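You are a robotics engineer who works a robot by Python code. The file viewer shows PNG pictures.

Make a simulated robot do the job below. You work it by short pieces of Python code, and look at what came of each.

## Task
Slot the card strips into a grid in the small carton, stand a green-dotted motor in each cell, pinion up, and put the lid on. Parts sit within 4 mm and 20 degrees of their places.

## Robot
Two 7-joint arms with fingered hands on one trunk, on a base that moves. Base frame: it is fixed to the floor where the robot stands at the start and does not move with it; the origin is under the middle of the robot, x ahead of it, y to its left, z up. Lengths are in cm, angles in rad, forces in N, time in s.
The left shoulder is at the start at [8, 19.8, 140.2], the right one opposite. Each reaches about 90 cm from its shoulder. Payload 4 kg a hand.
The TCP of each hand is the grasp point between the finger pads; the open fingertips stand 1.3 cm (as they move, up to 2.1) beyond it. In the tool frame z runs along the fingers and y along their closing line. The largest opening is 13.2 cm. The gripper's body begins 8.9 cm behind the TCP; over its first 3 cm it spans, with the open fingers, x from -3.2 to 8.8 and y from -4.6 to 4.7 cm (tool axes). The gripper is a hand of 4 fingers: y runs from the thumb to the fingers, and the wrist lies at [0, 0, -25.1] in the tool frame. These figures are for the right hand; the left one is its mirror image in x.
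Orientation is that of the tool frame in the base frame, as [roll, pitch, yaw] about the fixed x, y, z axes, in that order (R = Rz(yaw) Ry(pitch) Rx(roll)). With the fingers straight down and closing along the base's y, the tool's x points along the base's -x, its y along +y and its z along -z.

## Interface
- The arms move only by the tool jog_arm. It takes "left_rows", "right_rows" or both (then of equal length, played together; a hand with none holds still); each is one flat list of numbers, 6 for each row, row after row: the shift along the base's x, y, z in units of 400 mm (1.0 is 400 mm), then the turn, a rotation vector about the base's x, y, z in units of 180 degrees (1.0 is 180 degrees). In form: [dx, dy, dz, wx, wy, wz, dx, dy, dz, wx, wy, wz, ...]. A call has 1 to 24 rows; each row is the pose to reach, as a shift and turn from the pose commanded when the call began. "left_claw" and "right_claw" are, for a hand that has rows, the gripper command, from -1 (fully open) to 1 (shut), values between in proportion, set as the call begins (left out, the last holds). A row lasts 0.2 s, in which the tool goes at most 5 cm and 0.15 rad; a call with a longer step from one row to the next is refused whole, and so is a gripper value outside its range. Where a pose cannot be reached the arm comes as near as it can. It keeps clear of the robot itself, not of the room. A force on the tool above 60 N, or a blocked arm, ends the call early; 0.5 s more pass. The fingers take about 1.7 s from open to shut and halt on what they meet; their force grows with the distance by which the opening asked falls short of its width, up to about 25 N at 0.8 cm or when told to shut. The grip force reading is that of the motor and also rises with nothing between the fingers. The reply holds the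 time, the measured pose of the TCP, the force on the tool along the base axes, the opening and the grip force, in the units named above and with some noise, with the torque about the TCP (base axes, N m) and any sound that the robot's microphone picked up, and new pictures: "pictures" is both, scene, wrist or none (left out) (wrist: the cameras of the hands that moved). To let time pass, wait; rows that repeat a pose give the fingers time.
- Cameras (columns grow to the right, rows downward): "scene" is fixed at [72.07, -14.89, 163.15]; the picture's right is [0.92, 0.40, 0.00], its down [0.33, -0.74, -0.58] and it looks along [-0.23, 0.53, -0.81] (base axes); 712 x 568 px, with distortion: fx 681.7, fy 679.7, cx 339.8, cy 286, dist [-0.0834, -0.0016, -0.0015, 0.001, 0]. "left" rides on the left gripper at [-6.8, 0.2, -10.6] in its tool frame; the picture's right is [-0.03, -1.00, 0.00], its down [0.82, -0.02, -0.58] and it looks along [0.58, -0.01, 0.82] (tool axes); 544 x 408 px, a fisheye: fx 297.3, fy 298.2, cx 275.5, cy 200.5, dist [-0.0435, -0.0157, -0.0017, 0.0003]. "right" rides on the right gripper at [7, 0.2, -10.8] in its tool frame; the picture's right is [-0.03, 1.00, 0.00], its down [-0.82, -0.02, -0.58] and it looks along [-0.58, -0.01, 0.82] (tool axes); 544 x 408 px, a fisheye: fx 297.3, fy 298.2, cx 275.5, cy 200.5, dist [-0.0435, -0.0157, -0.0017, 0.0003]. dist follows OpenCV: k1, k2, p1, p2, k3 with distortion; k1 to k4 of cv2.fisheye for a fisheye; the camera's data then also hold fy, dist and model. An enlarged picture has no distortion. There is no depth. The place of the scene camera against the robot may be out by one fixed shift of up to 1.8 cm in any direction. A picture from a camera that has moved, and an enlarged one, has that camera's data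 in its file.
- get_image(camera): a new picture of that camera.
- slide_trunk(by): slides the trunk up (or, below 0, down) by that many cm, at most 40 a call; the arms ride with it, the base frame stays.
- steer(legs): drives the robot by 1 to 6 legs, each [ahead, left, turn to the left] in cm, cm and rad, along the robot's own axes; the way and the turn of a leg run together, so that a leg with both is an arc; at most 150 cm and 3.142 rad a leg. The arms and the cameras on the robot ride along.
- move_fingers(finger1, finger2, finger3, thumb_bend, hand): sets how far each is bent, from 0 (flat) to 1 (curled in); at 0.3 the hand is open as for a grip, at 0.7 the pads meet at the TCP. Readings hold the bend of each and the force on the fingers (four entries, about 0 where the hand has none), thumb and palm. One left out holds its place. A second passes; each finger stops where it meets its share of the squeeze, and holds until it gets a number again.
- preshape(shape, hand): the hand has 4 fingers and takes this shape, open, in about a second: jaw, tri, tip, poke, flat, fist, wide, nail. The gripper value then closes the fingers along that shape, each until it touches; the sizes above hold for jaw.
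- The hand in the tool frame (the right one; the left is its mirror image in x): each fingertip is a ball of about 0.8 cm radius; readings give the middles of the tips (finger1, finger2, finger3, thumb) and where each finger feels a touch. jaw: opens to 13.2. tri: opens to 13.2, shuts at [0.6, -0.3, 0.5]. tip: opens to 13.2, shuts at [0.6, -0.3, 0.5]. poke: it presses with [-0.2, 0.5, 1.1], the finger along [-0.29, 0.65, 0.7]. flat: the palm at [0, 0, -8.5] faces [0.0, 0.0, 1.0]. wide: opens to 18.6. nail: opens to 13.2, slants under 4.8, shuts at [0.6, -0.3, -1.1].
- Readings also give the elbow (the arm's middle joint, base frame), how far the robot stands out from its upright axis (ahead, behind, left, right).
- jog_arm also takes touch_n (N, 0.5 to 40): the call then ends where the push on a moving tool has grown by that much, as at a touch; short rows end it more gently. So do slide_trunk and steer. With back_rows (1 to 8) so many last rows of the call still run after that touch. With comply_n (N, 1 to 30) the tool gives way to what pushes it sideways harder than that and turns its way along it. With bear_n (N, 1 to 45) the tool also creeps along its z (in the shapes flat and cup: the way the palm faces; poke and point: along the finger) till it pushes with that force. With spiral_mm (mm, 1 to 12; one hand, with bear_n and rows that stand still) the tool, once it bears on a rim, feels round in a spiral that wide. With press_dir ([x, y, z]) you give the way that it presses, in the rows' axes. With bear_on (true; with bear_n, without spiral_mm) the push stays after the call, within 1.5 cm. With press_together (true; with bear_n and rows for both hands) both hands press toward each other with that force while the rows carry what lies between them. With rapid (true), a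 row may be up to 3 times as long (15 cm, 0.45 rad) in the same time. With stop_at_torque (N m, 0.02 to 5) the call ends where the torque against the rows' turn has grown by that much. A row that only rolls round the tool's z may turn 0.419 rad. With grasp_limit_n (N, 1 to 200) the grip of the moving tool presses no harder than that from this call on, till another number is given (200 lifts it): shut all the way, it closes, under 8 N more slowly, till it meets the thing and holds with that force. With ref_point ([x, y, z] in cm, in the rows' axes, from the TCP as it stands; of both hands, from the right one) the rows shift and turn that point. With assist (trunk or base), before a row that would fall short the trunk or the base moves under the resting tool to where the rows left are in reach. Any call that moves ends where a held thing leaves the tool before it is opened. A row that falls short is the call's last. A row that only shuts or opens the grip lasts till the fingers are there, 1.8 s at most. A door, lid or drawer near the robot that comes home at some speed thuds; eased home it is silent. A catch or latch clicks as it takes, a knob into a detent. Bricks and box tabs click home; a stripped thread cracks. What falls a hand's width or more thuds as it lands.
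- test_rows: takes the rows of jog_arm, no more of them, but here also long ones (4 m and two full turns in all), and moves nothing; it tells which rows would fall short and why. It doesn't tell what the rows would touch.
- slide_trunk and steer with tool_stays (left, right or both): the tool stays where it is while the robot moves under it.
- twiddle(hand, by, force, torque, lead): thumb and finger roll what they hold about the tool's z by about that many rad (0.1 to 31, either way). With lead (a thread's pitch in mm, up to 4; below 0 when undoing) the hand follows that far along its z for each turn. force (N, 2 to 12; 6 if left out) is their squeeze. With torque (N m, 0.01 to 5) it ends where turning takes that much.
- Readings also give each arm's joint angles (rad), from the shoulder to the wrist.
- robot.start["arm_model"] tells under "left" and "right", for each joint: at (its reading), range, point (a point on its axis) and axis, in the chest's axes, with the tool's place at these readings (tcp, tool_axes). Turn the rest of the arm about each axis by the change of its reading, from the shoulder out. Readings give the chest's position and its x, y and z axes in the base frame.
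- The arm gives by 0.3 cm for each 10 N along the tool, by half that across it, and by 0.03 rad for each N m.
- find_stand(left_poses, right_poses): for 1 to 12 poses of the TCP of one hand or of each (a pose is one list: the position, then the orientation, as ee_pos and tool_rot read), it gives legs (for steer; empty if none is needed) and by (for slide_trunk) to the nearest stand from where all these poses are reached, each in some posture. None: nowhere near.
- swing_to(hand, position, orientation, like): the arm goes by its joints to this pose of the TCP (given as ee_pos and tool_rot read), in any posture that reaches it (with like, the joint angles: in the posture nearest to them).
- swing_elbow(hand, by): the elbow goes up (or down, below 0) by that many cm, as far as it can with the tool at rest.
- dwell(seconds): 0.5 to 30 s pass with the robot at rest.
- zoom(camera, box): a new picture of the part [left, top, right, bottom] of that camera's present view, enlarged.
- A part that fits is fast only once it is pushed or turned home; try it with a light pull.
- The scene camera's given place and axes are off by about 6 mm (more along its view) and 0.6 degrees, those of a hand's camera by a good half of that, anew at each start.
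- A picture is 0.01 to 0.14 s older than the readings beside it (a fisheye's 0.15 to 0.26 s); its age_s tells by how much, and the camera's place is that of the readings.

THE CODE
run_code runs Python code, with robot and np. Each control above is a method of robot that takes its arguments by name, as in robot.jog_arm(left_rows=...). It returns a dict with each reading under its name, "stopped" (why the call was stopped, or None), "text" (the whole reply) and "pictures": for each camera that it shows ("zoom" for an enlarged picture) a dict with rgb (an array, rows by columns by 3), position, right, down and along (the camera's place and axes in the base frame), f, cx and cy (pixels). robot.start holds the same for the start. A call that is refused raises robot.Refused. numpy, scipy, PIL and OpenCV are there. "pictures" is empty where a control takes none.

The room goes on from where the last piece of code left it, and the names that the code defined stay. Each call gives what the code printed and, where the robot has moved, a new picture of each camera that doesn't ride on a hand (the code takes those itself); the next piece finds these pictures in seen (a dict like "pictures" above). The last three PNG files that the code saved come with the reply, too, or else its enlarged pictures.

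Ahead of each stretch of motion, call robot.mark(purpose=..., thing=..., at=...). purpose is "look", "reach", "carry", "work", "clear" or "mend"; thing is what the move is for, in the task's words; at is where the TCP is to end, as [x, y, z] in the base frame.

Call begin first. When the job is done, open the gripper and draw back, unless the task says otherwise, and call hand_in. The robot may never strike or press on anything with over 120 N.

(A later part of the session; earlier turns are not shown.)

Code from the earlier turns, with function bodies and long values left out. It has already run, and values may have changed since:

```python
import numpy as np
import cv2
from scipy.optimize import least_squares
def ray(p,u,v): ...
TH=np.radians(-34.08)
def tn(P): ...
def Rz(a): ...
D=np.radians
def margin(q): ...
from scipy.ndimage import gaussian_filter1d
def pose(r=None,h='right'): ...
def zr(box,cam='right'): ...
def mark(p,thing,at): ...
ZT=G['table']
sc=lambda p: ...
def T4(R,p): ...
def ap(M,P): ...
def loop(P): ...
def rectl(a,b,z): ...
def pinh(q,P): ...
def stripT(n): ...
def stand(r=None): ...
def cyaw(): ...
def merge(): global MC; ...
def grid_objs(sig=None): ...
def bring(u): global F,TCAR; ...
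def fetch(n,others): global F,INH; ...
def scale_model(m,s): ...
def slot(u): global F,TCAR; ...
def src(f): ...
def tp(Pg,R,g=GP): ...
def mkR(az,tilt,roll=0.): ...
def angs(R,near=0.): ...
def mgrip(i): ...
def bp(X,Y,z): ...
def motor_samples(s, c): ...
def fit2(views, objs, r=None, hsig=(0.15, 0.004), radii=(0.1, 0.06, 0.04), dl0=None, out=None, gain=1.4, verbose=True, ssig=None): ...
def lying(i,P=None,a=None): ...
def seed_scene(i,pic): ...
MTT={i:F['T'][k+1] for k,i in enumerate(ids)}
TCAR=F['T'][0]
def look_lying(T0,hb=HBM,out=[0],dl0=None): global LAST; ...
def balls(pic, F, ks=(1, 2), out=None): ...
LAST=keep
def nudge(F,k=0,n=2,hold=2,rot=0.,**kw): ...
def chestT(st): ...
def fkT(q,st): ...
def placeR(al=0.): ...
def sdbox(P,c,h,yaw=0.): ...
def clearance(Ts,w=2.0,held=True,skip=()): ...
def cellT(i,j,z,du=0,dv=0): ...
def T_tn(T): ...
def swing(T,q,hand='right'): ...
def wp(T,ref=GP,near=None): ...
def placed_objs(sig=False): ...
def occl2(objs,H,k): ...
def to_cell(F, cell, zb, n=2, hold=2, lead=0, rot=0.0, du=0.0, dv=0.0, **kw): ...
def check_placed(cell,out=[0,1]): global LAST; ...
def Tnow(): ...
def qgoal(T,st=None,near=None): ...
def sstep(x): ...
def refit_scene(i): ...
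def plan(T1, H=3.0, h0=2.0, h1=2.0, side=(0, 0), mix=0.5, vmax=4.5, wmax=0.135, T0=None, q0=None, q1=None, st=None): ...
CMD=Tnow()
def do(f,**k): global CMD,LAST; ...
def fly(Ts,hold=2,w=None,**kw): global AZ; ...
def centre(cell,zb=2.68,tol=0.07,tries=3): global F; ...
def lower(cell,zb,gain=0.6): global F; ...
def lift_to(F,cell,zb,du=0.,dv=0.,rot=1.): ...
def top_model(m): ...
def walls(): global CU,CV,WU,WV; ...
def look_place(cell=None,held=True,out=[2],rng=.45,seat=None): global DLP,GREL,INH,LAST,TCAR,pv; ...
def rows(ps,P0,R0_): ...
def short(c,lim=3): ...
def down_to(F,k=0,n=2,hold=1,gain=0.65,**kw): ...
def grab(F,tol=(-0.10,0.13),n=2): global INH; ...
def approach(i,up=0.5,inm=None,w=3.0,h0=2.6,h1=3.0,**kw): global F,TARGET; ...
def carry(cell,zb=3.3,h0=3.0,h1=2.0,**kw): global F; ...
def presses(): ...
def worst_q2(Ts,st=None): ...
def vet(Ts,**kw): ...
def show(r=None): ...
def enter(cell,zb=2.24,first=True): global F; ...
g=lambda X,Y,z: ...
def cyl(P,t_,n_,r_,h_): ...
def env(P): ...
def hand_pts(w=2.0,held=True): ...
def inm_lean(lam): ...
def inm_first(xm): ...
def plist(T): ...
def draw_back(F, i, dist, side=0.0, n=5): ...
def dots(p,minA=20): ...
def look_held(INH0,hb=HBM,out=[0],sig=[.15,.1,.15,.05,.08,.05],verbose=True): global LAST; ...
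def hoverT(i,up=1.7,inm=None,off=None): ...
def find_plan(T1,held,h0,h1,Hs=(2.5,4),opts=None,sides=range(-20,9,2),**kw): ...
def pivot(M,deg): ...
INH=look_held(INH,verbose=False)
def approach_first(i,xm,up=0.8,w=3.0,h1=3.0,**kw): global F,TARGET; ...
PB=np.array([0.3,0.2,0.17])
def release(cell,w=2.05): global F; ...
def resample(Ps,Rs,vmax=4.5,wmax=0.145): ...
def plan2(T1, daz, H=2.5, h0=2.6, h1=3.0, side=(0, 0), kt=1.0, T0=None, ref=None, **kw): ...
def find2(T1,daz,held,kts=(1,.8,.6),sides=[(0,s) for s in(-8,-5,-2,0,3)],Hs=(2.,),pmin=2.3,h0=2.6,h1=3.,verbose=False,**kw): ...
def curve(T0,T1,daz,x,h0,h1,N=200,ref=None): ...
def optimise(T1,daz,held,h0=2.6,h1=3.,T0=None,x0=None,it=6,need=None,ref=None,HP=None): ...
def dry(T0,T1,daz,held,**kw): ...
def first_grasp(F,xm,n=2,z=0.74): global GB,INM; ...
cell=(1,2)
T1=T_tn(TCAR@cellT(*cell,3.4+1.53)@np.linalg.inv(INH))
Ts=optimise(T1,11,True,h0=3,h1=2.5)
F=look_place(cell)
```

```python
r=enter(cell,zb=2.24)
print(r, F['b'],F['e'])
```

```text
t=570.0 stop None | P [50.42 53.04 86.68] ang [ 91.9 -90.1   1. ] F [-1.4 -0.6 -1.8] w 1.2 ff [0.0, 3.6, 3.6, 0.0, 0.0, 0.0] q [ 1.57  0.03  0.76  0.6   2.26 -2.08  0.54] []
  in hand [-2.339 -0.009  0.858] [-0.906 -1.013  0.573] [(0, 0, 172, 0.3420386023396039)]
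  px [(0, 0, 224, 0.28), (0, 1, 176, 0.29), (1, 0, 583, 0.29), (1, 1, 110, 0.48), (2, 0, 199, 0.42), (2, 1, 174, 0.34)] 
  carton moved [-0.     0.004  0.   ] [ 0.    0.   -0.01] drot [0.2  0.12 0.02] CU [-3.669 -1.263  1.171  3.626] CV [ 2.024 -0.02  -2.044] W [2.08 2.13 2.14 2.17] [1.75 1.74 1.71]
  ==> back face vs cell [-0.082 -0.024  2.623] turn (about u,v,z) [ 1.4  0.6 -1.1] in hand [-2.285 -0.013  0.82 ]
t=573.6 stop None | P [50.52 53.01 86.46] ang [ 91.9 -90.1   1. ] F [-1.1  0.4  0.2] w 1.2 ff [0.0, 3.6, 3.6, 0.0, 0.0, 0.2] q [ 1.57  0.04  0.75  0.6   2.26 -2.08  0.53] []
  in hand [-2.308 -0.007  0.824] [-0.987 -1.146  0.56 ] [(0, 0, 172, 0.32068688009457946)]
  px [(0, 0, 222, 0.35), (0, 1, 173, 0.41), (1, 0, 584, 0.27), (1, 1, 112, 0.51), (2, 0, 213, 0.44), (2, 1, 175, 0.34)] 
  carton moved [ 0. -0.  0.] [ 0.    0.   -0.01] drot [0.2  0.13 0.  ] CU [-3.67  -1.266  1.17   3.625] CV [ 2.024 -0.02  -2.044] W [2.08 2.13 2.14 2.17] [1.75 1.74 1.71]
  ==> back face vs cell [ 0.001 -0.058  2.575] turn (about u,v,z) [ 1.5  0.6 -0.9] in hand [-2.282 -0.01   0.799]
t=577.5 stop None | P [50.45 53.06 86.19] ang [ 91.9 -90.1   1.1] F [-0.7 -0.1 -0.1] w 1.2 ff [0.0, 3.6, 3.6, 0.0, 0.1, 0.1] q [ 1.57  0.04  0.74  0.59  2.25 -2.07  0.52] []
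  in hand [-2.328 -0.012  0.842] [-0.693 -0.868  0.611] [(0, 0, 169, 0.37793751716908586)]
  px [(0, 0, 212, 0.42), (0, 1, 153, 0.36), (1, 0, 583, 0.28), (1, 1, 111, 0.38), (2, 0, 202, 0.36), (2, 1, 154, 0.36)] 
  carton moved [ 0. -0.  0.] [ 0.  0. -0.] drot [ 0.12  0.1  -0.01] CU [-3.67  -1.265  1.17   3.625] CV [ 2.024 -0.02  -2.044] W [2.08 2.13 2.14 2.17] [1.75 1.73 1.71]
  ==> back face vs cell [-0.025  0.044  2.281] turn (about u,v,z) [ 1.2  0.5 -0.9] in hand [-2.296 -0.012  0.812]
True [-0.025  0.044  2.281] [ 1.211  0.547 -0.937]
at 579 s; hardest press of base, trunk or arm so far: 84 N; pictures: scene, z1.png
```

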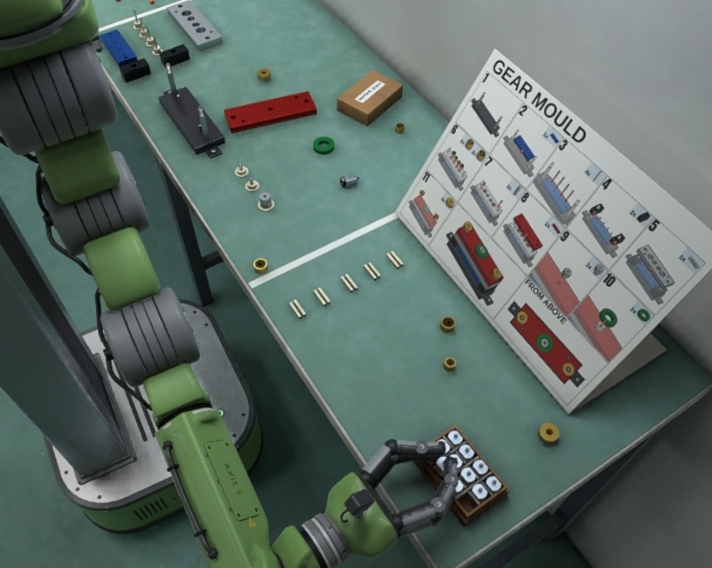

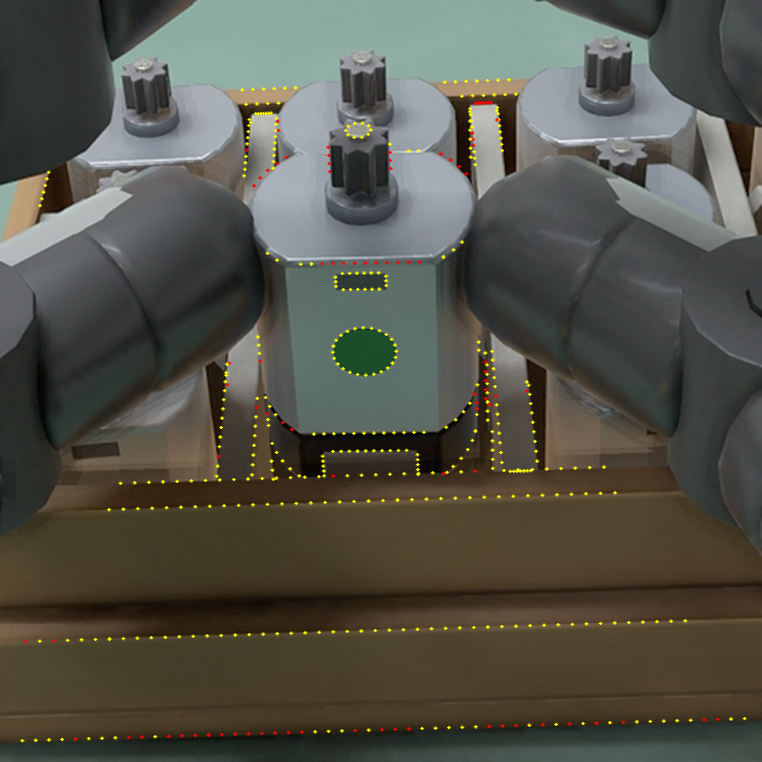

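```python
ok=release(cell)
print(ok, F['b'],F['e'])
```

```text
t=579.8 stop None | P [50.45 53.06 86.2 ] ang [ 91.9 -90.1   0.8] F [ 0.5 -0.6  0. ] w 2.07 ff [0.1, 0.1, 0.1, 0.0, 0.1, 0.1] q [ 1.57  0.04  0.74  0.59  2.25 -2.07  0.52] []
  px [(0, 0, 248, 0.39), (0, 1, 103, 0.45), (1, 0, 595, 0.29), (1, 1, 84, 0.64), (2, 0, 237, 0.48), (2, 1, 101, 0.61)] 
  carton moved [ 0.001 -0.001  0.   ] [ 0.  0. -0.] drot [ 0.2  -0.01  0.02] CU [-3.67  -1.266  1.166  3.622] CV [ 2.025 -0.019 -2.044] W [2.08 2.13 2.14 2.18] [1.75 1.74 1.71]
  ==> back face vs cell [-0.015 -0.079  0.52 ] turn (about u,v,z) [-0.8 -0.1  2.8] in hand 
True [-0.015 -0.079  0.52 ] [-0.837 -0.094  2.818]
at 580 s; hardest press of base, trunk or arm so far: 84 N; pictures: scene, z1.png
```

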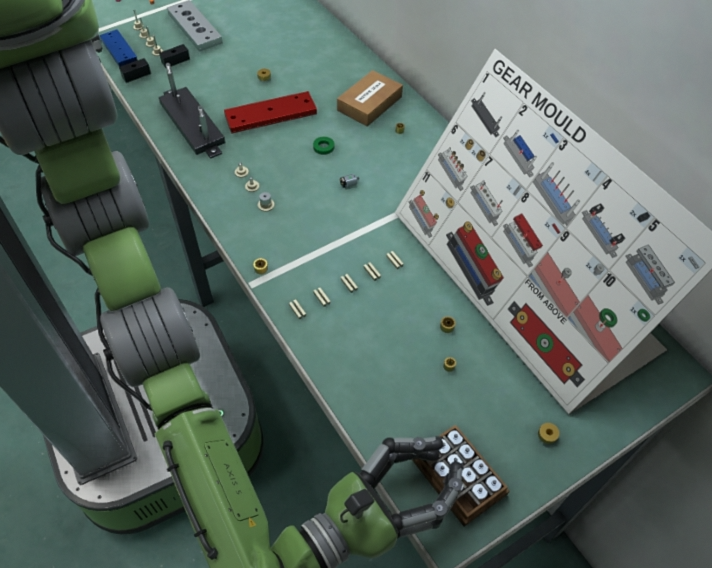

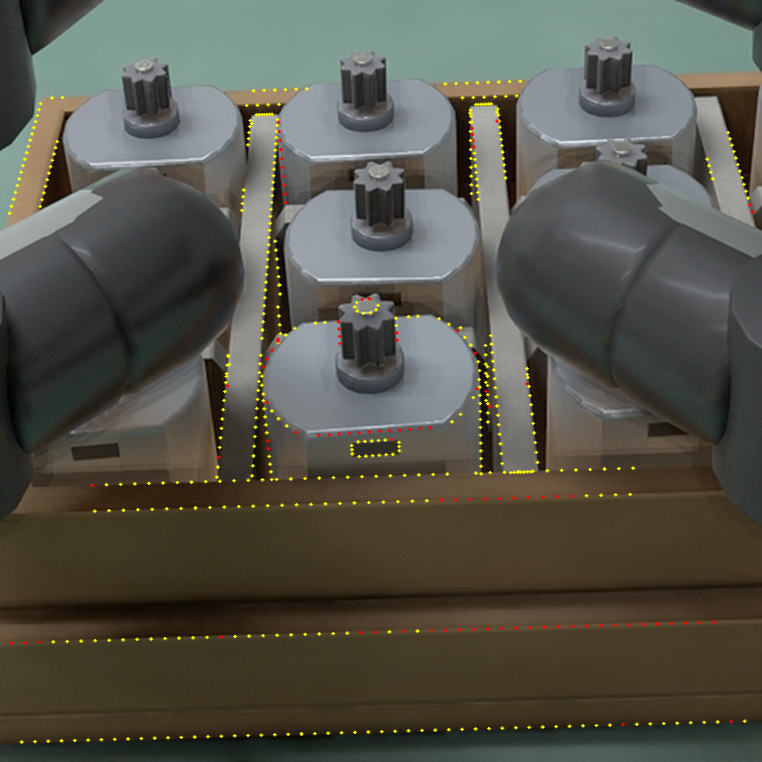

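```python
TARGET=3
T1=hoverT(3,0.5,off=[0.1,0.2,0.15]);print(T1[:3,3],np.degrees(angs(T1[:3,:3])))
Ts=optimise(T1,-12,False)
print(len(Ts), vet(Ts,held=False,T0=CMD))
for T in Ts[::2]: print(T[:3,3].round(1),np.round(np.degrees(angs(T[:3,:3])),0))
pic=zr([325,160,375,205],'scene')
```

```text
[ 1.468 74.157 82.059] [79.503  0.    -0.   ]
  cost 2.17 [ 4.4 -1.   3.1  1.2  4.5 -2.2  3.   1.1  6.4 -0.2  4.7  0.3]
  worst q2 -0.47  rows 20 no ik [] margin 0.09 clear(mid) {'table': (4.0, 14), 'poster': (3.0, 13), 'carton': (2.0, 0), 'g3': (5.3, 4)} top z 92 | every row is in reach True
20 True
[50.5 53.  87.4] [ 92. -90.   1.]
[47.7 55.8 88.7] [ 94. -80.   4.]
[43.5 59.9 88.8] [ 97. -65.   8.]
[38.9 63.5 89.4] [ 98. -50.  12.]
[33.3 66.5 90.8] [ 96. -34.  14.]
[25.6 68.8 92.1] [ 90. -18.  13.]
[17.1 70.5 91.1] [85. -8.  9.]
[ 9.  72.4 88.4] [82. -3.  4.]
[ 2.3 74.  85.4] [80. -0.  0.]
[ 1.5 74.2 82.7] [80.  0.  0.]
at 580 s; hardest press of base, trunk or arm so far: 84 N; pictures: scene, 836_zoom.png
```

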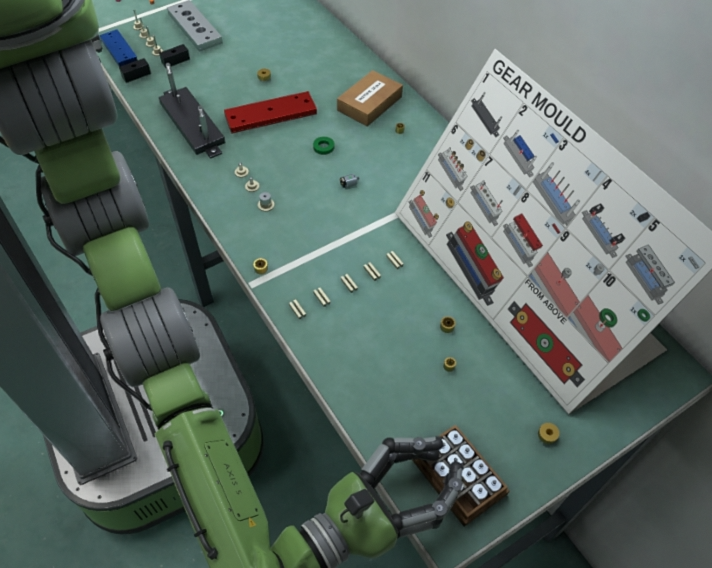

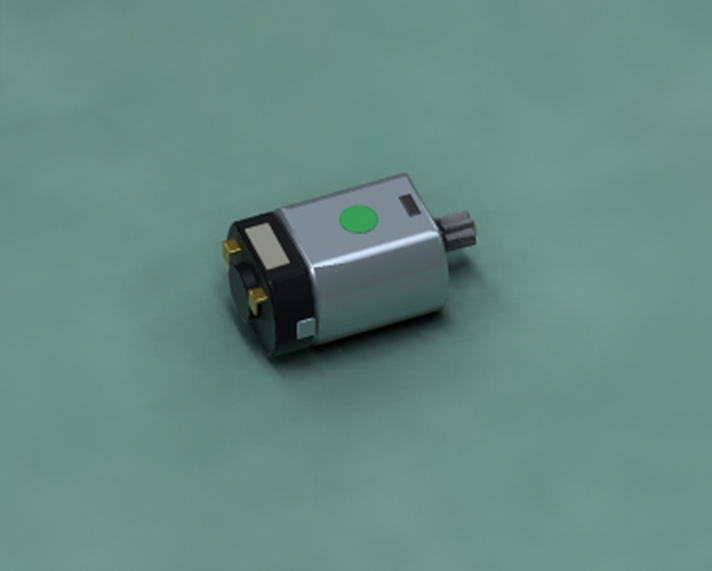

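```python
mark('reach','green-dotted motor',T1[:3,3]-[0,0,0.5]);fly(Ts,w=3.0)
F=look_lying(MTT[3],hb=[220,160,330,270])
```

```text
t=585.1 stop None | P [ 1.24 74.12 82.04] ang [79.5  0.1 -0.1] F [0.  0.1 0.4] w 3.01 ff [0.0, 0.0, 0.1, 0.0, 0.0, 0.0] q [-0.21 -0.24  1.4   0.7   0.88 -2.37  2.77] []
  fit (view,obj,n,median px): [(0, 0, 219, 0.33)]
  motor in tool [-2.394 -0.012  1.333] [-179.97    0.45   -0.15] true-reading [ 0.131 -0.206 -0.047] dl [-0.031 -0.521  0.202] [-0.251  0.253  0.   ]
at 585 s; hardest press of base, trunk or arm so far: 84 N; pictures: scene, z1.png
```

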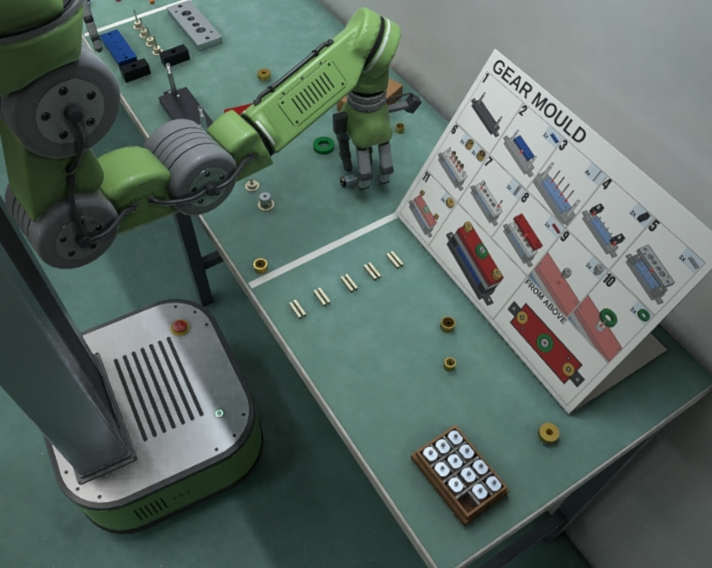

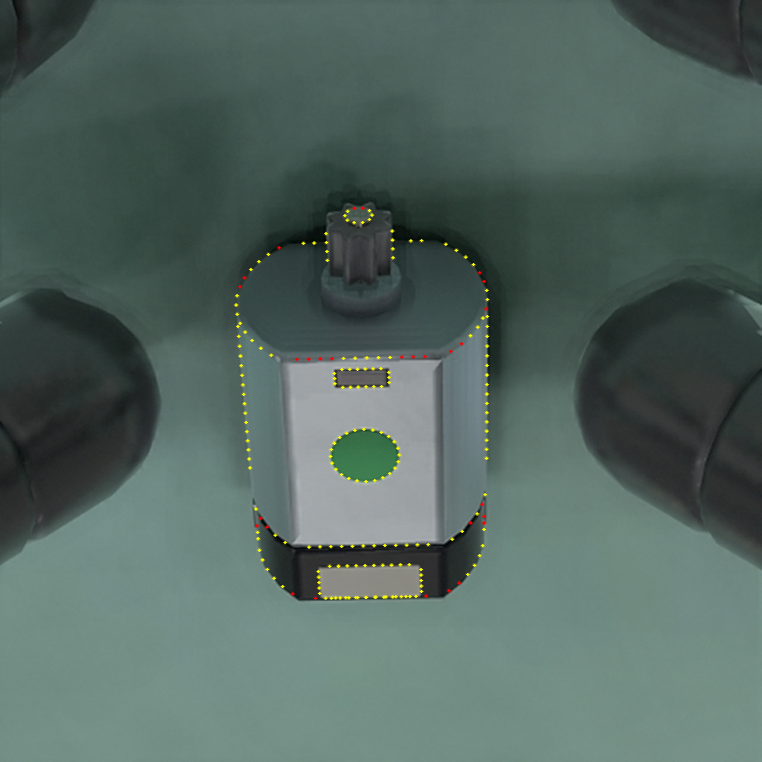

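```python
grab(F)
cell=(3,2)
T1=T_tn(TCAR@cellT(*cell,3.3+1.53)@np.linalg.inv(INH));T1[:3,3]+=PB+[0.03,-0.1,0]
print(T1[:3,3],np.degrees(angs(T1[:3,:3])),np.degrees(angs(CMD[:3,:3])))
Ts=optimise(T1,12,True,h0=2.6,h1=2.5)
print(len(Ts), vet(Ts,held=True,T0=CMD))
for T in Ts[::2]: print(T[:3,3].round(1),np.round(np.degrees(angs(T[:3,:3])),0))
```

```text
correction [-0.002  0.035 -0.598] [0. 0. 0.]
t=586.0 stop None | P [ 1.28 74.14 81.48] ang [79.5  0.2 -0.1] F [-0.4 -1.   0. ] w 3.01 ff [0.1, 0.0, 0.0, 0.0, 0.0, 0.0] q [-0.21 -0.24  1.38  0.7   0.87 -2.34  2.76] []
  fit (view,obj,n,median px): [(0, 0, 218, 0.39)]
  motor in tool [-2.504  0.014  0.747] [-179.97    0.49   -0.09] true-reading [ 0.082 -0.124 -0.076] dl [-0.117 -0.461  0.129] [-0.242  0.274 -0.   ]
t=591.6 stop None | P [ 1.3  74.14 81.48] ang [79.5  0.2 -0.1] F [-1.5 -0.9  0.1] w 1.46 ff [0.0, 2.3, 2.2, 0.0, 0.0, 0.0] q [-0.21 -0.24  1.38  0.7   0.87 -2.35  2.76] []
  fit (view,obj,n,median px): [(0, 0, 180, 0.38)]
  fit (view,obj,n,median px): [(0, 0, 181, 0.4)]
  in hand [-2.472  0.057  0.724] [ 1.12  -1.375 -0.109] [(0, 0, 180, 0.38420905209681355)]
[55.202 53.329 87.431] [ 91.018 -88.626  -0.123] [79.503 -0.     0.   ]
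  cost 2.32 [ 1.5  0.2  3.5 -1.1  6.2  2.1  3.  -0.5  6.2  0.2  4.2  0.2]
  worst q2 -0.47  rows 20 no ik [] margin 0.06 clear(mid) {'table': (4.5, 0), 'poster': (2.8, 0), 'carton': (2.0, 14)} top z 94 | every row is in reach True
20 True
[ 1.5 74.2 82.7] [80. -0.  0.]
[ 4.8 73.4 86.2] [81. -2.  2.]
[12.2 71.6 90.4] [85. -6.  7.]
[20.2 70.  93.1] [ 89. -13.  11.]
[28.7 68.3 93.4] [ 93. -25.  12.]
[36.7 65.8 92. ] [ 96. -40.  10.]
[43.3 62.4 90.9] [ 96. -56.   8.]
[49.  58.4 90.3] [ 94. -71.   4.]
[54.1 54.2 90. ] [ 92. -86.   1.]
[55.2 53.3 88.1] [ 91. -89.  -0.]
at 594 s; hardest press of base, trunk or arm so far: 84 N; pictures: scene, 842_zoom.png, 844_zoom.png
```

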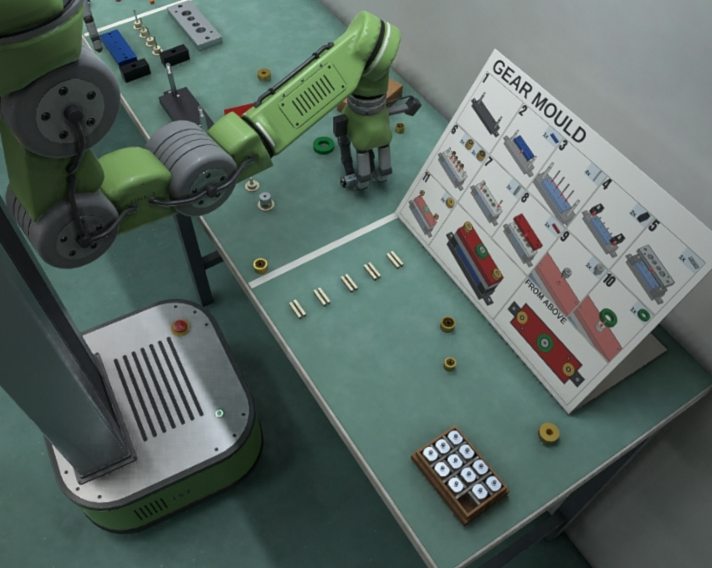

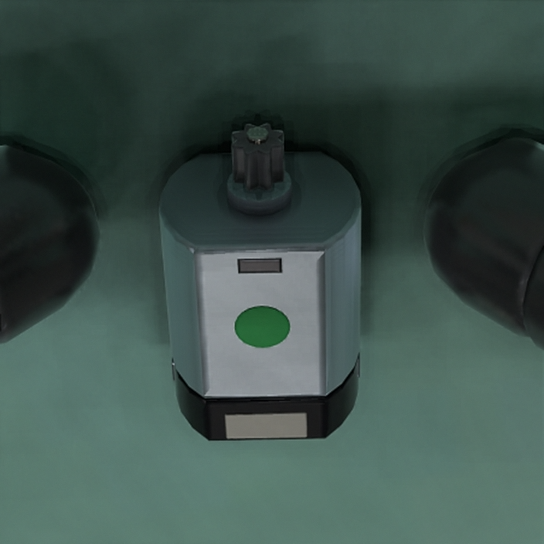

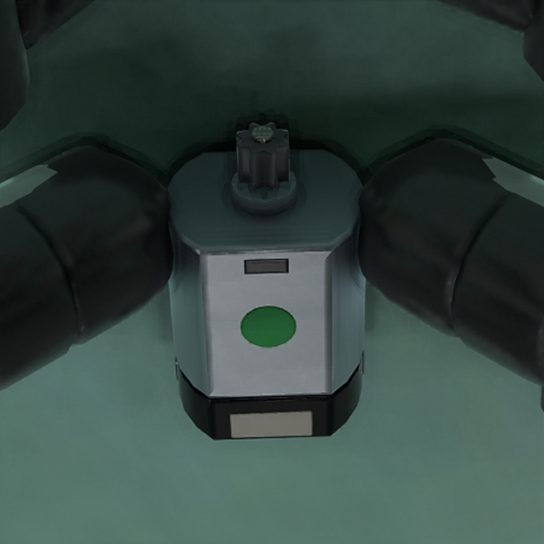

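```python
mark('carry','green-dotted motor',T1[:3,3]-[0,0,1.1]);fly(Ts)
F=look_place(cell);print('  commanded-true',CMD[:3,3]-tn(F['tool'][:3,3]))
```

```text
t=599.1 stop None | P [54.95 53.39 87.29] ang [ 90.8 -88.6   0.2] F [ 0.3 -0.1 -0.3] w 1.46 ff [0.0, 2.2, 2.2, 0.1, 0.0, 0.0] q [ 1.56  0.24  0.59  0.58  2.2  -2.02  0.52] []
  in hand [-2.436  0.057  0.739] [ 1.782 -2.077 -0.131] [(0, 0, 178, 0.33988822758341264)]
  px [(0, 0, 280, 0.33), (0, 1, 179, 0.29), (1, 0, 556, 0.51), (1, 1, 138, 0.32), (2, 0, 219, 0.15), (2, 1, 179, 0.38)] 
  carton moved [-0.015  0.001  0.   ] [ 0.    0.   -0.04] drot [0.06 0.18 0.02] CU [-3.665 -1.253  1.181  3.629] CV [ 2.024 -0.023 -2.047] W [2.09 2.13 2.13 2.16] [1.75 1.74 1.71]
  ==> back face vs cell [-0.166 -0.072  3.274] turn (about u,v,z) [0.5 0.5 0.8] in hand [-2.428  0.055  0.734]
  commanded-true [0.462 0.202 0.24 ]
at 601 s; hardest press of base, trunk or arm so far: 84 N; pictures: scene, z1.png
```

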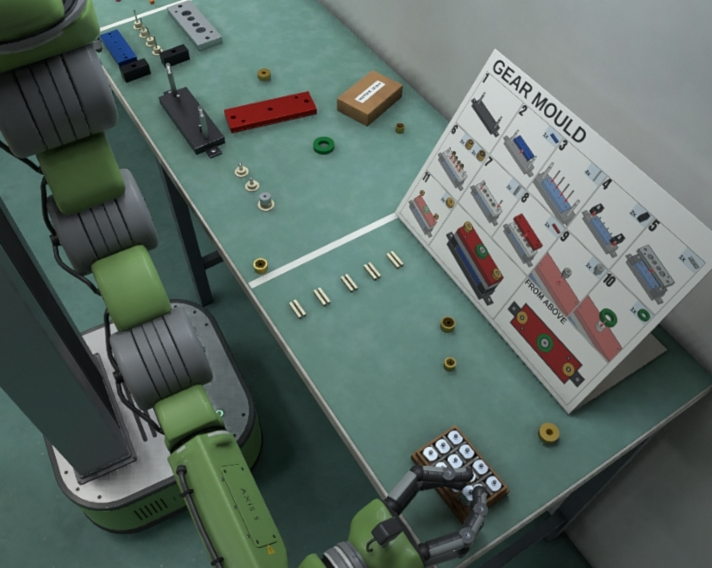

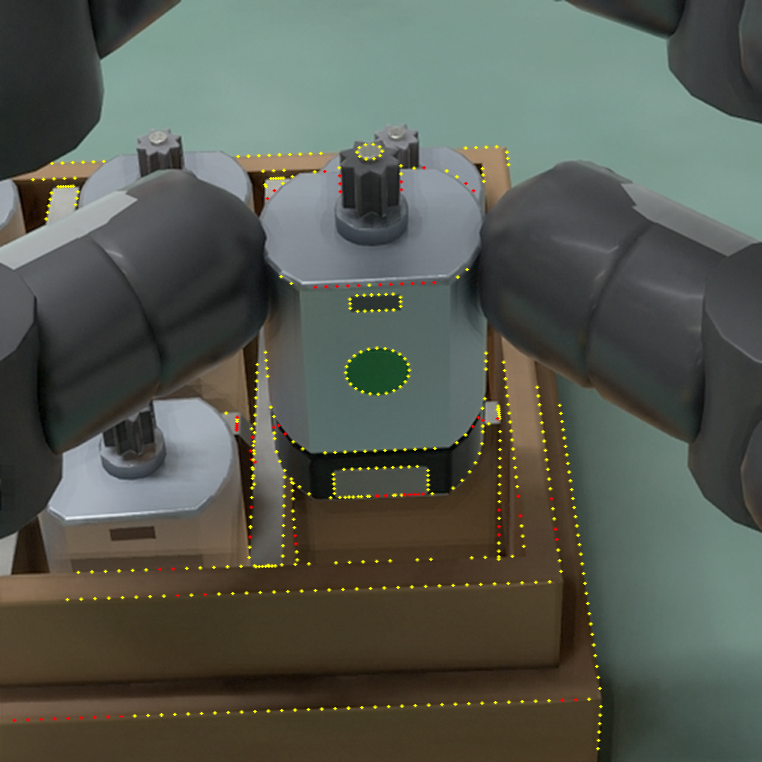

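```python
r=enter(cell,zb=2.22)
print(r, F['b'],F['e'])
```

```text
t=604.1 stop None | P [55.25 53.35 86.92] ang [ 90.8 -88.5   0.2] F [-0.3 -0.3 -0.2] w 1.46 ff [0.0, 2.1, 2.2, 0.0, 0.1, 0.0] q [ 1.56  0.27  0.56  0.56  2.2  -2.02  0.5 ] []
  in hand [-2.419  0.054  0.722] [ 2.069 -2.194 -0.159] [(0, 0, 177, 0.34007411132769055)]
  px [(0, 0, 255, 0.39), (0, 1, 177, 0.35), (1, 0, 562, 0.52), (1, 1, 137, 0.25), (2, 0, 203, 0.17), (2, 1, 178, 0.36)] 
  carton moved [ 0. -0.  0.] [0.   0.   0.03] drot [0.09 0.27 0.16] CU [-3.665 -1.252  1.182  3.629] CV [ 2.024 -0.021 -2.046] W [2.09 2.14 2.13 2.16] [1.75 1.74 1.71]
  ==> back face vs cell [ 0.025 -0.102  2.79 ] turn (about u,v,z) [0.5 0.6 1.1] in hand [-2.427  0.052  0.734]
t=607.7 stop None | P [55.19 53.49 86.38] ang [ 90.9 -88.5   0.2] F [-0.3  0.1 -0.5] w 1.46 ff [0.0, 2.1, 2.2, 0.1, 0.0, 0.0] q [ 1.56  0.28  0.55  0.55  2.2  -2.02  0.48] []
  in hand [-2.428  0.053  0.732] [ 2.046 -2.13  -0.186] [(0, 0, 178, 0.3571660326960192)]
  px [(0, 0, 250, 0.28), (0, 1, 157, 0.36), (1, 0, 566, 0.51), (1, 1, 136, 0.34), (2, 0, 243, 0.33), (2, 1, 156, 0.35)] 
  carton moved [-0.002 -0.002  0.   ] [ 0.    0.   -0.06] drot [0.15 0.08 0.06] CU [-3.664 -1.249  1.186  3.631] CV [ 2.025 -0.02  -2.045] W [2.09 2.14 2.13 2.16] [1.75 1.74 1.71]
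  ==> back face vs cell [-0.01   0.05   2.249] turn (about u,v,z) [0.7 0.5 0.9] in hand [-2.409  0.054  0.715]
True [-0.01   0.05   2.249] [0.73  0.477 0.904]
at 609 s; hardest press of base, trunk or arm so far: 84 N; pictures: scene, z1.png
```

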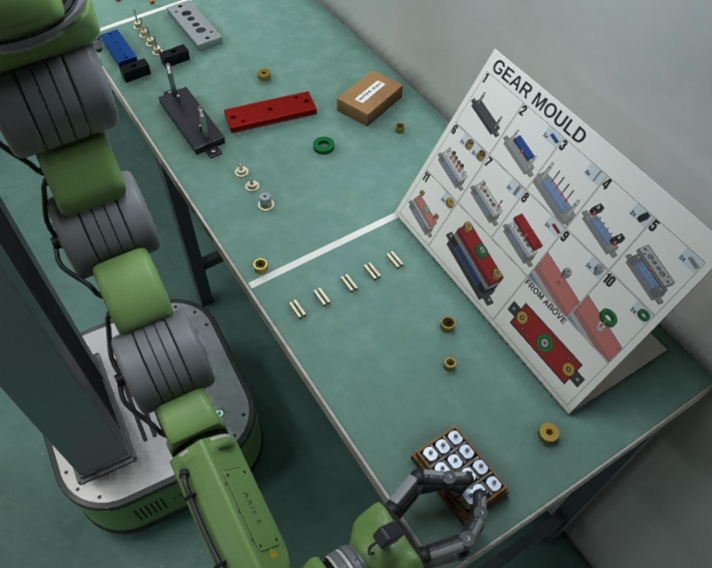

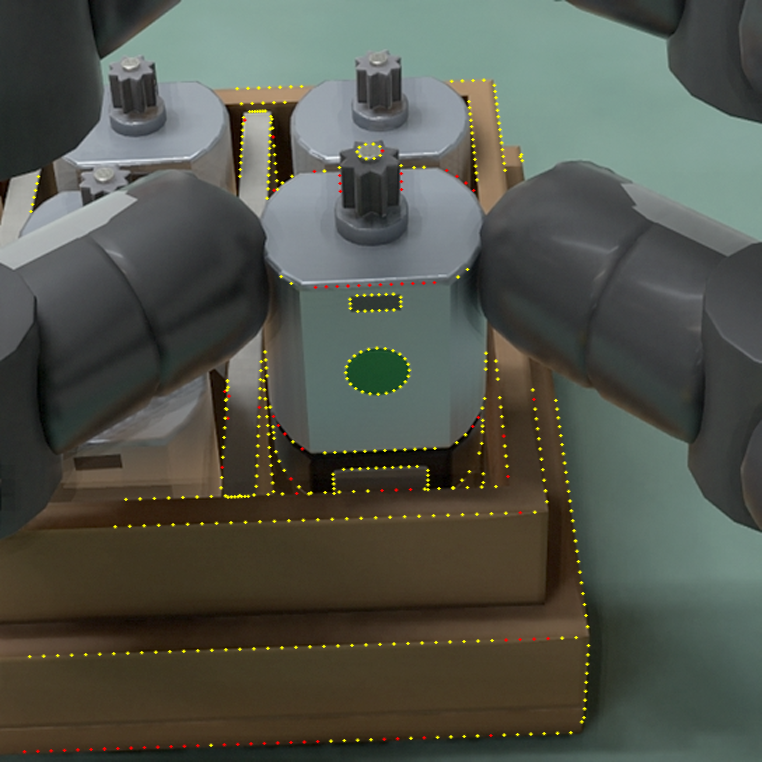

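```python
ok=release(cell)
print(ok, F['b'],F['e'])
pl=zr([325,60,420,135],'scene')
```

```text
t=609.8 stop None | P [55.2  53.49 86.39] ang [ 91.  -88.4   0.2] F [0.4 0.3 0.8] w 2.03 ff [0.0, 0.1, 0.0, 0.0, 0.0, 0.0] q [ 1.56  0.28  0.55  0.55  2.2  -2.02  0.48] []
  px [(0, 0, 276, 0.35), (0, 1, 101, 0.4), (1, 0, 561, 0.54), (1, 1, 92, 0.56), (2, 0, 262, 0.31), (2, 1, 103, 0.32)] 
  carton moved [-0.004  0.002  0.   ] [0. 0. 0.] drot [0.2  0.14 0.09] CU [-3.662 -1.245  1.191  3.634] CV [ 2.023 -0.022 -2.045] W [2.1  2.14 2.13 2.15] [1.75 1.74 1.71]
  ==> back face vs cell [-0.07  -0.088  0.505] turn (about u,v,z) [-0.6  0.1  0.5] in hand 
True [-0.07  -0.088  0.505] [-0.571  0.096  0.48 ]
at 610 s; hardest press of base, trunk or arm so far: 84 N; pictures: scene, z1.png
```

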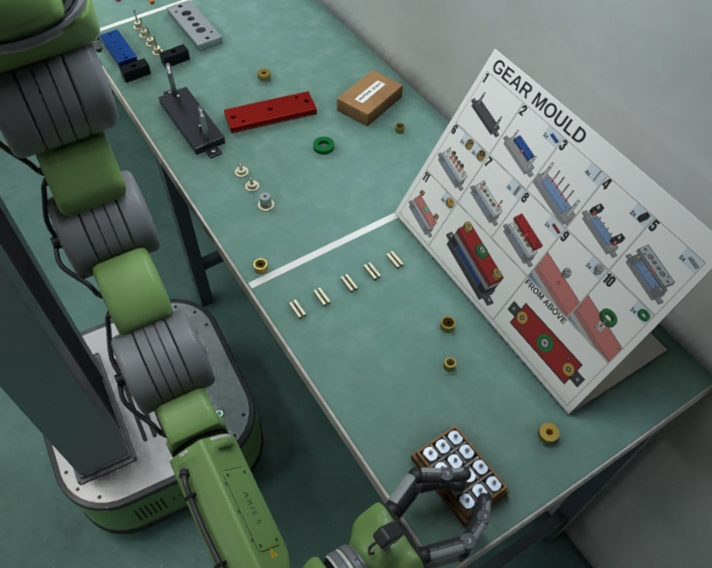

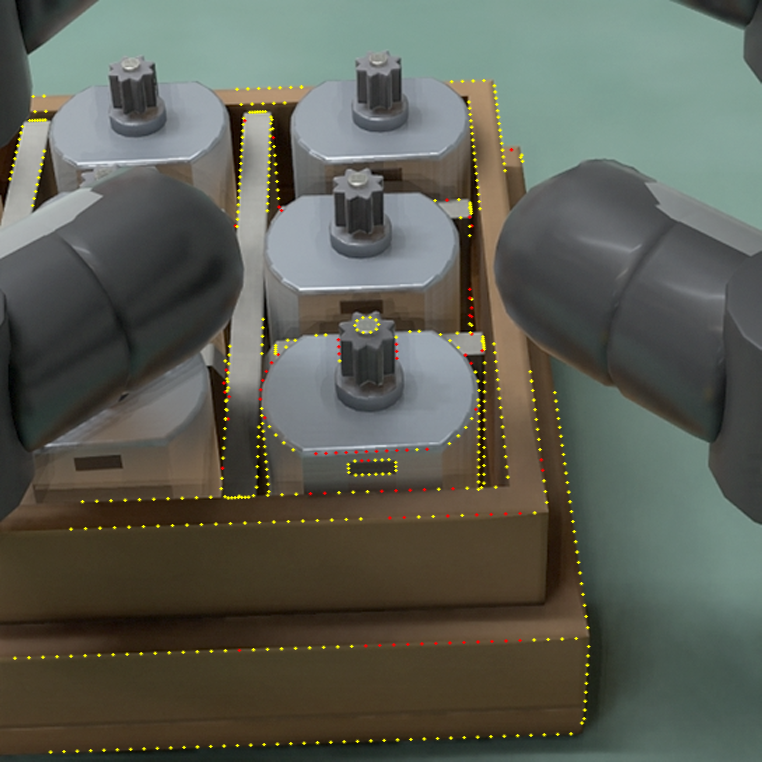

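```python
pl=zr([325,60,420,135],'scene')
```

```text
at 610 s; hardest press of base, trunk or arm so far: 84 N; pictures: 870_zoom.png
```

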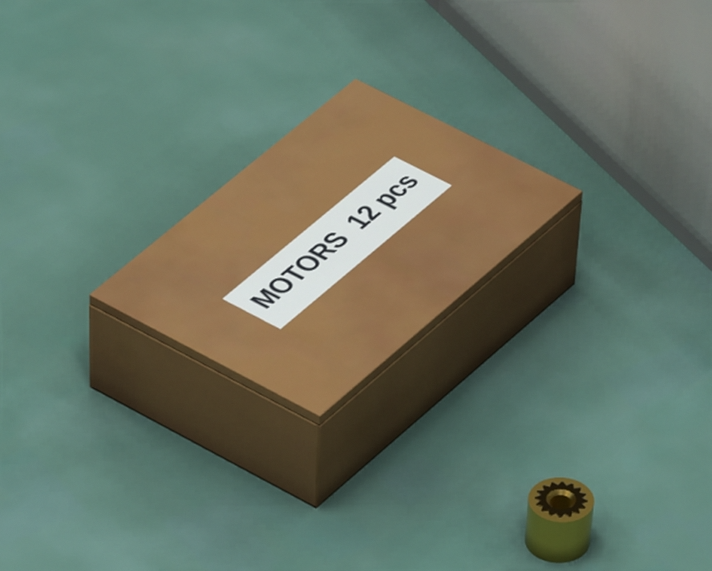

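```python
def lidm(a,b,h,la,lb,ox=0,oy=0):
    E=rectl(a,b,h)+rectl(a,b,0.)+[((sx*a,sy*b,0.1),(sx*a,sy*b,h-.3)) for sx in(1,-1) for sy in (1,-1)]+loop([(ox-la,oy-lb,h),(ox+la,oy-lb,h),(ox+la,oy+lb,h),(ox-la,oy+lb,h)])
    return dict(E=E,B=[((0,0,h/2),(a,b,h/2))])
q=sc(pl);q['_R']=np.array([q['right'],q['down'],q['along']]).T
lab=[(223,299),(280,329),(451,185),(395,156)];cor=[(90,296),(321,416),(583,191),(356,79)];bot=[(90,386),(316,507),(575,284)]
def bp(u,v,z): o,d=ray(q,u,v);return o+d*(z-o[2])/d[2]
C=np.array([bp(*c,82.77) for c in cor]);Lb=np.array([bp(*c,82.77) for c in lab]);print(tn(C.T).T if False else [tn(c).round(2) for c in C]);print([tn(c).round(2) for c in Lb])
def lidT(x): return T4(Rz(x[2]),[x[0],x[1],ZT])
ex=(C[2]-C[1]+C[3]-C[0]);x0=np.r_[C.mean(0)[:2],np.arctan2(ex[1],ex[0]),5.36,3.54,2.82,np.linalg.norm(Lb[2]-Lb[1])/2,np.linalg.norm(Lb[0]-Lb[1])/2,0,0]
im=cv2.GaussianBlur(np.log(pl['rgb'].astype(np.float32)+25),(0,0),0.8)
def segs(x):
    a,b,h,la,lb,ox,oy=x[3:];E=rectl(a,b,h)+[((-a,-b,0),(a,-b,0)),((-a,-b,0),(-a,b,0)),((-a,b,.1),(-a,b,h-.3)),((a,-b,.1),(a,-b,h-.3)),((-a,-b,.1),(-a,-b,h-.3))]+loop([(ox-la,oy-lb,h),(ox+la,oy-lb,h),(ox+la,oy+lb,h),(ox-la,oy+lb,h)])
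    f=np.linspace(.08,.92,25)[:,None];return [pinh(q,ap(lidT(x),np.array(p)*(1-f)+np.array(r)*f)) for p,r in E]
x=x0.copy()
for rad in (4,2.5,2):
    M=[]
    for uv in segs(x):
        t=uv[-1]-uv[0];t/=np.linalg.norm(t);n=np.array([-t[1],t[0]]);ss=np.linspace(-rad,rad,41);pos=(uv[:,None]+ss[None,:,None]*n).astype(np.float32);dn=(0.5*n).astype(np.float32)
        g=np.linalg.norm(cv2.remap(im,*np.moveaxis(pos+dn,2,0),cv2.INTER_CUBIC)-cv2.remap(im,*np.moveaxis(pos-dn,2,0),cv2.INTER_CUBIC),axis=2);j=gaussian_filter1d(g,1.5,axis=1).argmax(1);M.append((uv+ss[j][:,None]*n,n))
    so=least_squares(lambda x:np.concatenate([(uv-m)@n for uv,(m,n) in zip(segs(x),M)]),x,loss='soft_l1',f_scale=.4);x=so.x
print(x.round(3),np.degrees(x[2])-np.degrees(TH) if abs(TH)<3 else '',so.fun.reshape(-1,25).mean(1).round(2))
TLID=lidT(x);LIDX=x.copy();print(T_tn(TLID))
st=stand()
for nm,P,azs in [('lid',np.r_[tn(TLID[:3,3])[:2],82.1],[-70.8,109.2]),('carton',np.r_[tn(TCAR[:3,3])[:2],84.],[2,182])]:
    for az in azs:
        T=T4(mkR(D(az),0.),P);qq=qgoal(T,st);print(nm,az,None if qq is None else (qq.round(2),round(margin(qq),2)))
print([ (j['range']) for j in robot.start['arm_model']['right']['joints']] if 'joints' in robot.start['arm_model']['right'] else robot.start['arm_model']['right'].keys())
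```

```text
[array([-16.14,  79.54,  82.77]), array([-9.48, 81.91, 82.77]), array([-13.03,  92.05,  82.77]), array([-19.71,  89.7 ,  82.77])]
[array([-14.32,  82.23,  82.77]), array([-12.65,  82.8 ,  82.77]), array([-14.96,  89.39,  82.77]), array([-16.64,  88.84,  82.77])]
[35.973 79.214  1.309  5.378  3.544  2.86   3.496  0.904  0.031  0.021] 109.08895838712628 [-0.24 -0.05 -0.27 -0.11 -0.31 -0.19 -0.21  0.07  0.55 -0.    0.    0.01 -0.  ]
[[ -0.327  -0.945   0.    -14.593]
 [  0.945  -0.327   0.     85.767]
 [  0.      0.      1.     79.942]
 [  0.      0.      0.      1.   ]]
lid -70.8 (array([-0.46,  0.76,  0.31,  0.71,  0.79, -2.23, -0.73]), np.float64(0.63))
lid 109.2 (array([-0.46,  0.76,  0.31,  0.71,  0.79, -2.23,  2.41]), np.float64(0.59))
carton 2 (array([ 0.99,  0.15,  1.35,  0.24,  0.76, -2.17,  2.8 ]), np.float64(0.2))
carton 182 (array([ 0.99,  0.17,  1.15,  0.54,  0.87, -2.35, -0.23]), np.float64(0.5))
dict_keys(['at', 'range', 'point', 'axis', 'slides', 'tcp', 'tool_axes'])
at 610 s; hardest press of base, trunk or arm so far: 84 N; pictures: none, as the robot has not moved
```

```python
LA,LB,LH=5.372,3.54,2.85
ML=lidm(LA,LB,LH,3.496,0.904,0.031,0.021)
# lid frame in the tool: lid +x points away from the camera side, lid's lower edge 2.1 beyond the TCP
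INL=T4(np.diag([-1.,1,-1]),[-0.6,0,2.1])
T1=T_tn(TLID@np.linalg.inv(INL));T1[:3,3]+=[0.1,0.2,0.15];print(T1[:3,3],np.degrees(angs(T1[:3,:3])))
HPL=hand_pts(9.6,False)
Ts=optimise(T1,-162,False,h0=3.0,h1=4.5,ref=np.zeros(3),HP=HPL,need=dict(poster=3.5,lid=1.5,table=4.))
print(len(Ts), vet(Ts,w=9.6,held=False,T0=CMD))
for T in Ts[::2]: print(T[:3,3].round(1),np.round(np.degrees(angs(T[:3,:3])),0),qgoal(T,st).round(2))
print(clearance(Ts[:3],9.6,False),clearance(Ts[:3],2.05,False),clearance(Ts[-4:],9.6,False))
```

```text
[-14.297  85.4    82.192] [-70.911   0.     -0.   ]
  cost 6.15 [ 3.7  6.7  2.6  3.8  8.8  1.1 -3.   0.4 12.5  0.6  6.5  1.7]
  worst q2 -0.46  rows 29 no ik [12] margin 0.06 clear(mid) {'table': (4.5, 23), 'wall': (4.5, 23), 'poster': (2.9, 16), 'carton': (4.3, 0), 'lid': (2.2, 23), 'plate': (5.7, 22), 'g4': (3.4, 23)} top z 97 | right hand would fall short: row 12, 13, 14, 15, 16, 17, 18, 19, 20, 21, 22, 23, 24 (row 12: joint 3, 7 at its end (1 is at the shoulder); short by 4.4 cm and 0.122 rad; another posture of the arm reaches the last pose; with assist the robot looks for a place from which the rows are in reach) False
29 False
[55.3 53.4 87.5] [ 91. -89.  -0.] [ 1.56  0.23  0.7   0.43  2.2  -2.02  0.46]
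[54.7 55.8 90.4] [ 84. -81.   3.] [ 1.5  -0.09  1.17  0.42  1.97 -1.78  0.55]
[53.6 59.4 92.2] [ 74. -69.   8.] [ 1.37 -0.26  1.15  0.93  1.59 -1.6   0.99]
[51.7 63.  94. ] [ 62. -56.  13.] [ 1.19 -0.2   0.97  1.32  1.26 -1.69  1.57]
[48.5 66.3 95.6] [ 49. -43.  17.] [ 1.   -0.04  0.83  1.52  1.12 -1.99  2.16]
[43.2 69.  96.7] [ 35. -30.  20.] [ 0.81 -0.17  1.21  1.27  1.   -2.15  2.6 ]
Traceback (most recent call last):
  File "code169", line 9, in <module>
    for T in Ts[::2]: print(T[:3,3].round(1),np.round(np.degrees(angs(T[:3,:3])),0),qgoal(T,st).round(2))
                                                                                    ^^^^^^^^^^^^^^^^^
AttributeError: 'NoneType' object has no attribute 'round'
at 610 s; hardest press of base, trunk or arm so far: 84 N; pictures: scene
```

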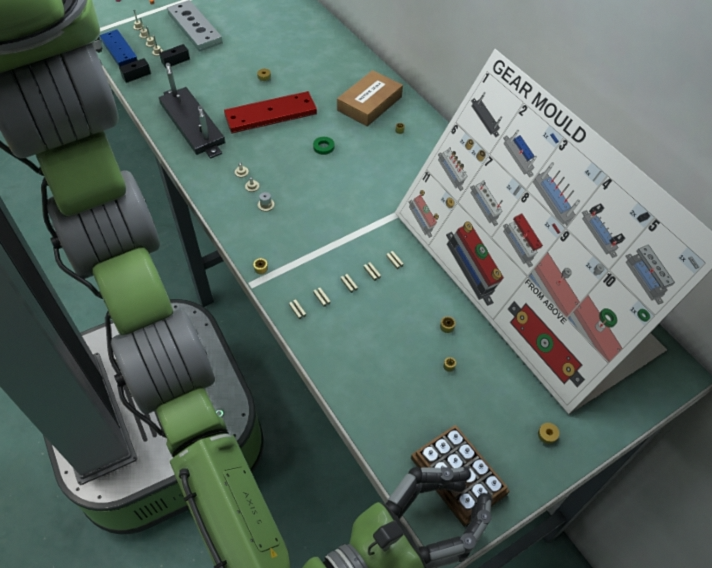

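```python
Ts=optimise(T1,198,False,h0=3.0,h1=4.5,ref=np.zeros(3),HP=HPL,need=dict(poster=3.5,lid=1.5,table=4.))
print(len(Ts), vet(Ts,w=9.6,held=False,T0=CMD))
for T in Ts[::2]:
    qq=qgoal(T,st);print(T[:3,3].round(1),np.round(np.degrees(angs(T[:3,:3],D(180))),0),None if qq is None else qq.round(2))
print(clearance(Ts[:3],9.6,False),clearance(Ts[:3],2.05,False),clearance(Ts[-4:],9.6,False))
```

```text
cost 23.00 [-0.5  1.2 -2.4  2.8 -0.4 -1.   1.  -2.5 -0.6  0.9 -2.4 -0.6]
  worst q2 0.08  rows 31 no ik [11, 12, 13, 14, 15, 16, 17, 18, 19, 20, 21] margin 0.02 clear(mid) {'table': (3.9, 8), 'wall': (4.4, 25), 'poster': (2.3, 15), 'carton': (2.1, 0), 'lid': (2.3, 25), 'plate': (5.8, 25), 'holders': (3.9, 13), 'g2': (3.9, 8), 'g3': (4.6, 6), 'g4': (3.4, 25)} top z 89 | right hand would fall short: row 10, 11, 12, 13, 14, 15, 16, 17, 18 (row 10: joint 4, 6 at its end (1 is at the shoulder); short by 2.2 cm and 0.122 rad; another posture of the arm reaches the last pose; with assist the robot looks for a place from which the rows are in reach) False
31 False
[55.3 53.4 87.5] [ 91. -89.  -0.] [ 1.56  0.23  0.7   0.43  2.2  -2.02  0.46]
[52.  55.6 88.8] [100. -83.  -2.] [ 1.5   0.18  0.79  0.5   2.18 -2.14  0.59]
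[46.5 58.9 88. ] [114. -75.  -4.] [ 1.39  0.14  0.87  0.52  2.16 -2.34  0.68]
[41.  61.7 87.5] [129. -68.  -6.] [ 1.26  0.11  1.    0.46  2.16 -2.52  0.73]
[35.5 63.6 87.3] [145. -61.  -7.] [ 1.11  0.09  1.22  0.23  2.11 -2.65  0.67]
[30.2 65.1 87.2] [161. -56.  -7.] [ 0.96  0.09  1.34  0.11  2.11 -2.8   0.68]
[25.  66.1 87.4] [177. -51.  -7.] None
[19.8 67.1 87.6] [193. -46.  -7.] None
[14.7 68.1 87.8] [210. -41.  -6.] None
[ 9.5 69.6 88. ] [226. -36.  -5.] None
[ 4.2 71.6 88. ] [241. -29.  -4.] None
[-1.1 74.5 87.9] [256. -22.  -3.] [-0.17  0.31  1.34  0.06  1.46 -2.84  0.1 ]
[-6.6 78.5 87.5] [270. -14.  -1.] [-0.32  0.44  1.09  0.26  1.21 -2.67 -0.18]
[-12.1  83.3  87. ] [284.  -4.  -0.] [-0.43  0.6   0.79  0.43  0.93 -2.41 -0.54]
[-14.3  85.4  84. ] [289.  -0.  -0.] [-0.46  0.7   0.46  0.66  0.83 -2.29 -0.69]
[-14.3  85.4  82.2] [289.  -0.  -0.] [-0.46  0.71  0.4   0.67  0.79 -2.23 -0.73]
{'table': (3.2, 0), 'carton': (0.9, 0)} {'table': (3.2, 0), 'carton': (0.9, 0)} {'table': (0.8, 3), 'wall': (4.4, 0), 'lid': (1.0, 3), 'plate': (4.2, 3), 'g4': (1.0, 3)}
at 610 s; hardest press of base, trunk or arm so far: 84 N; pictures: scene
```

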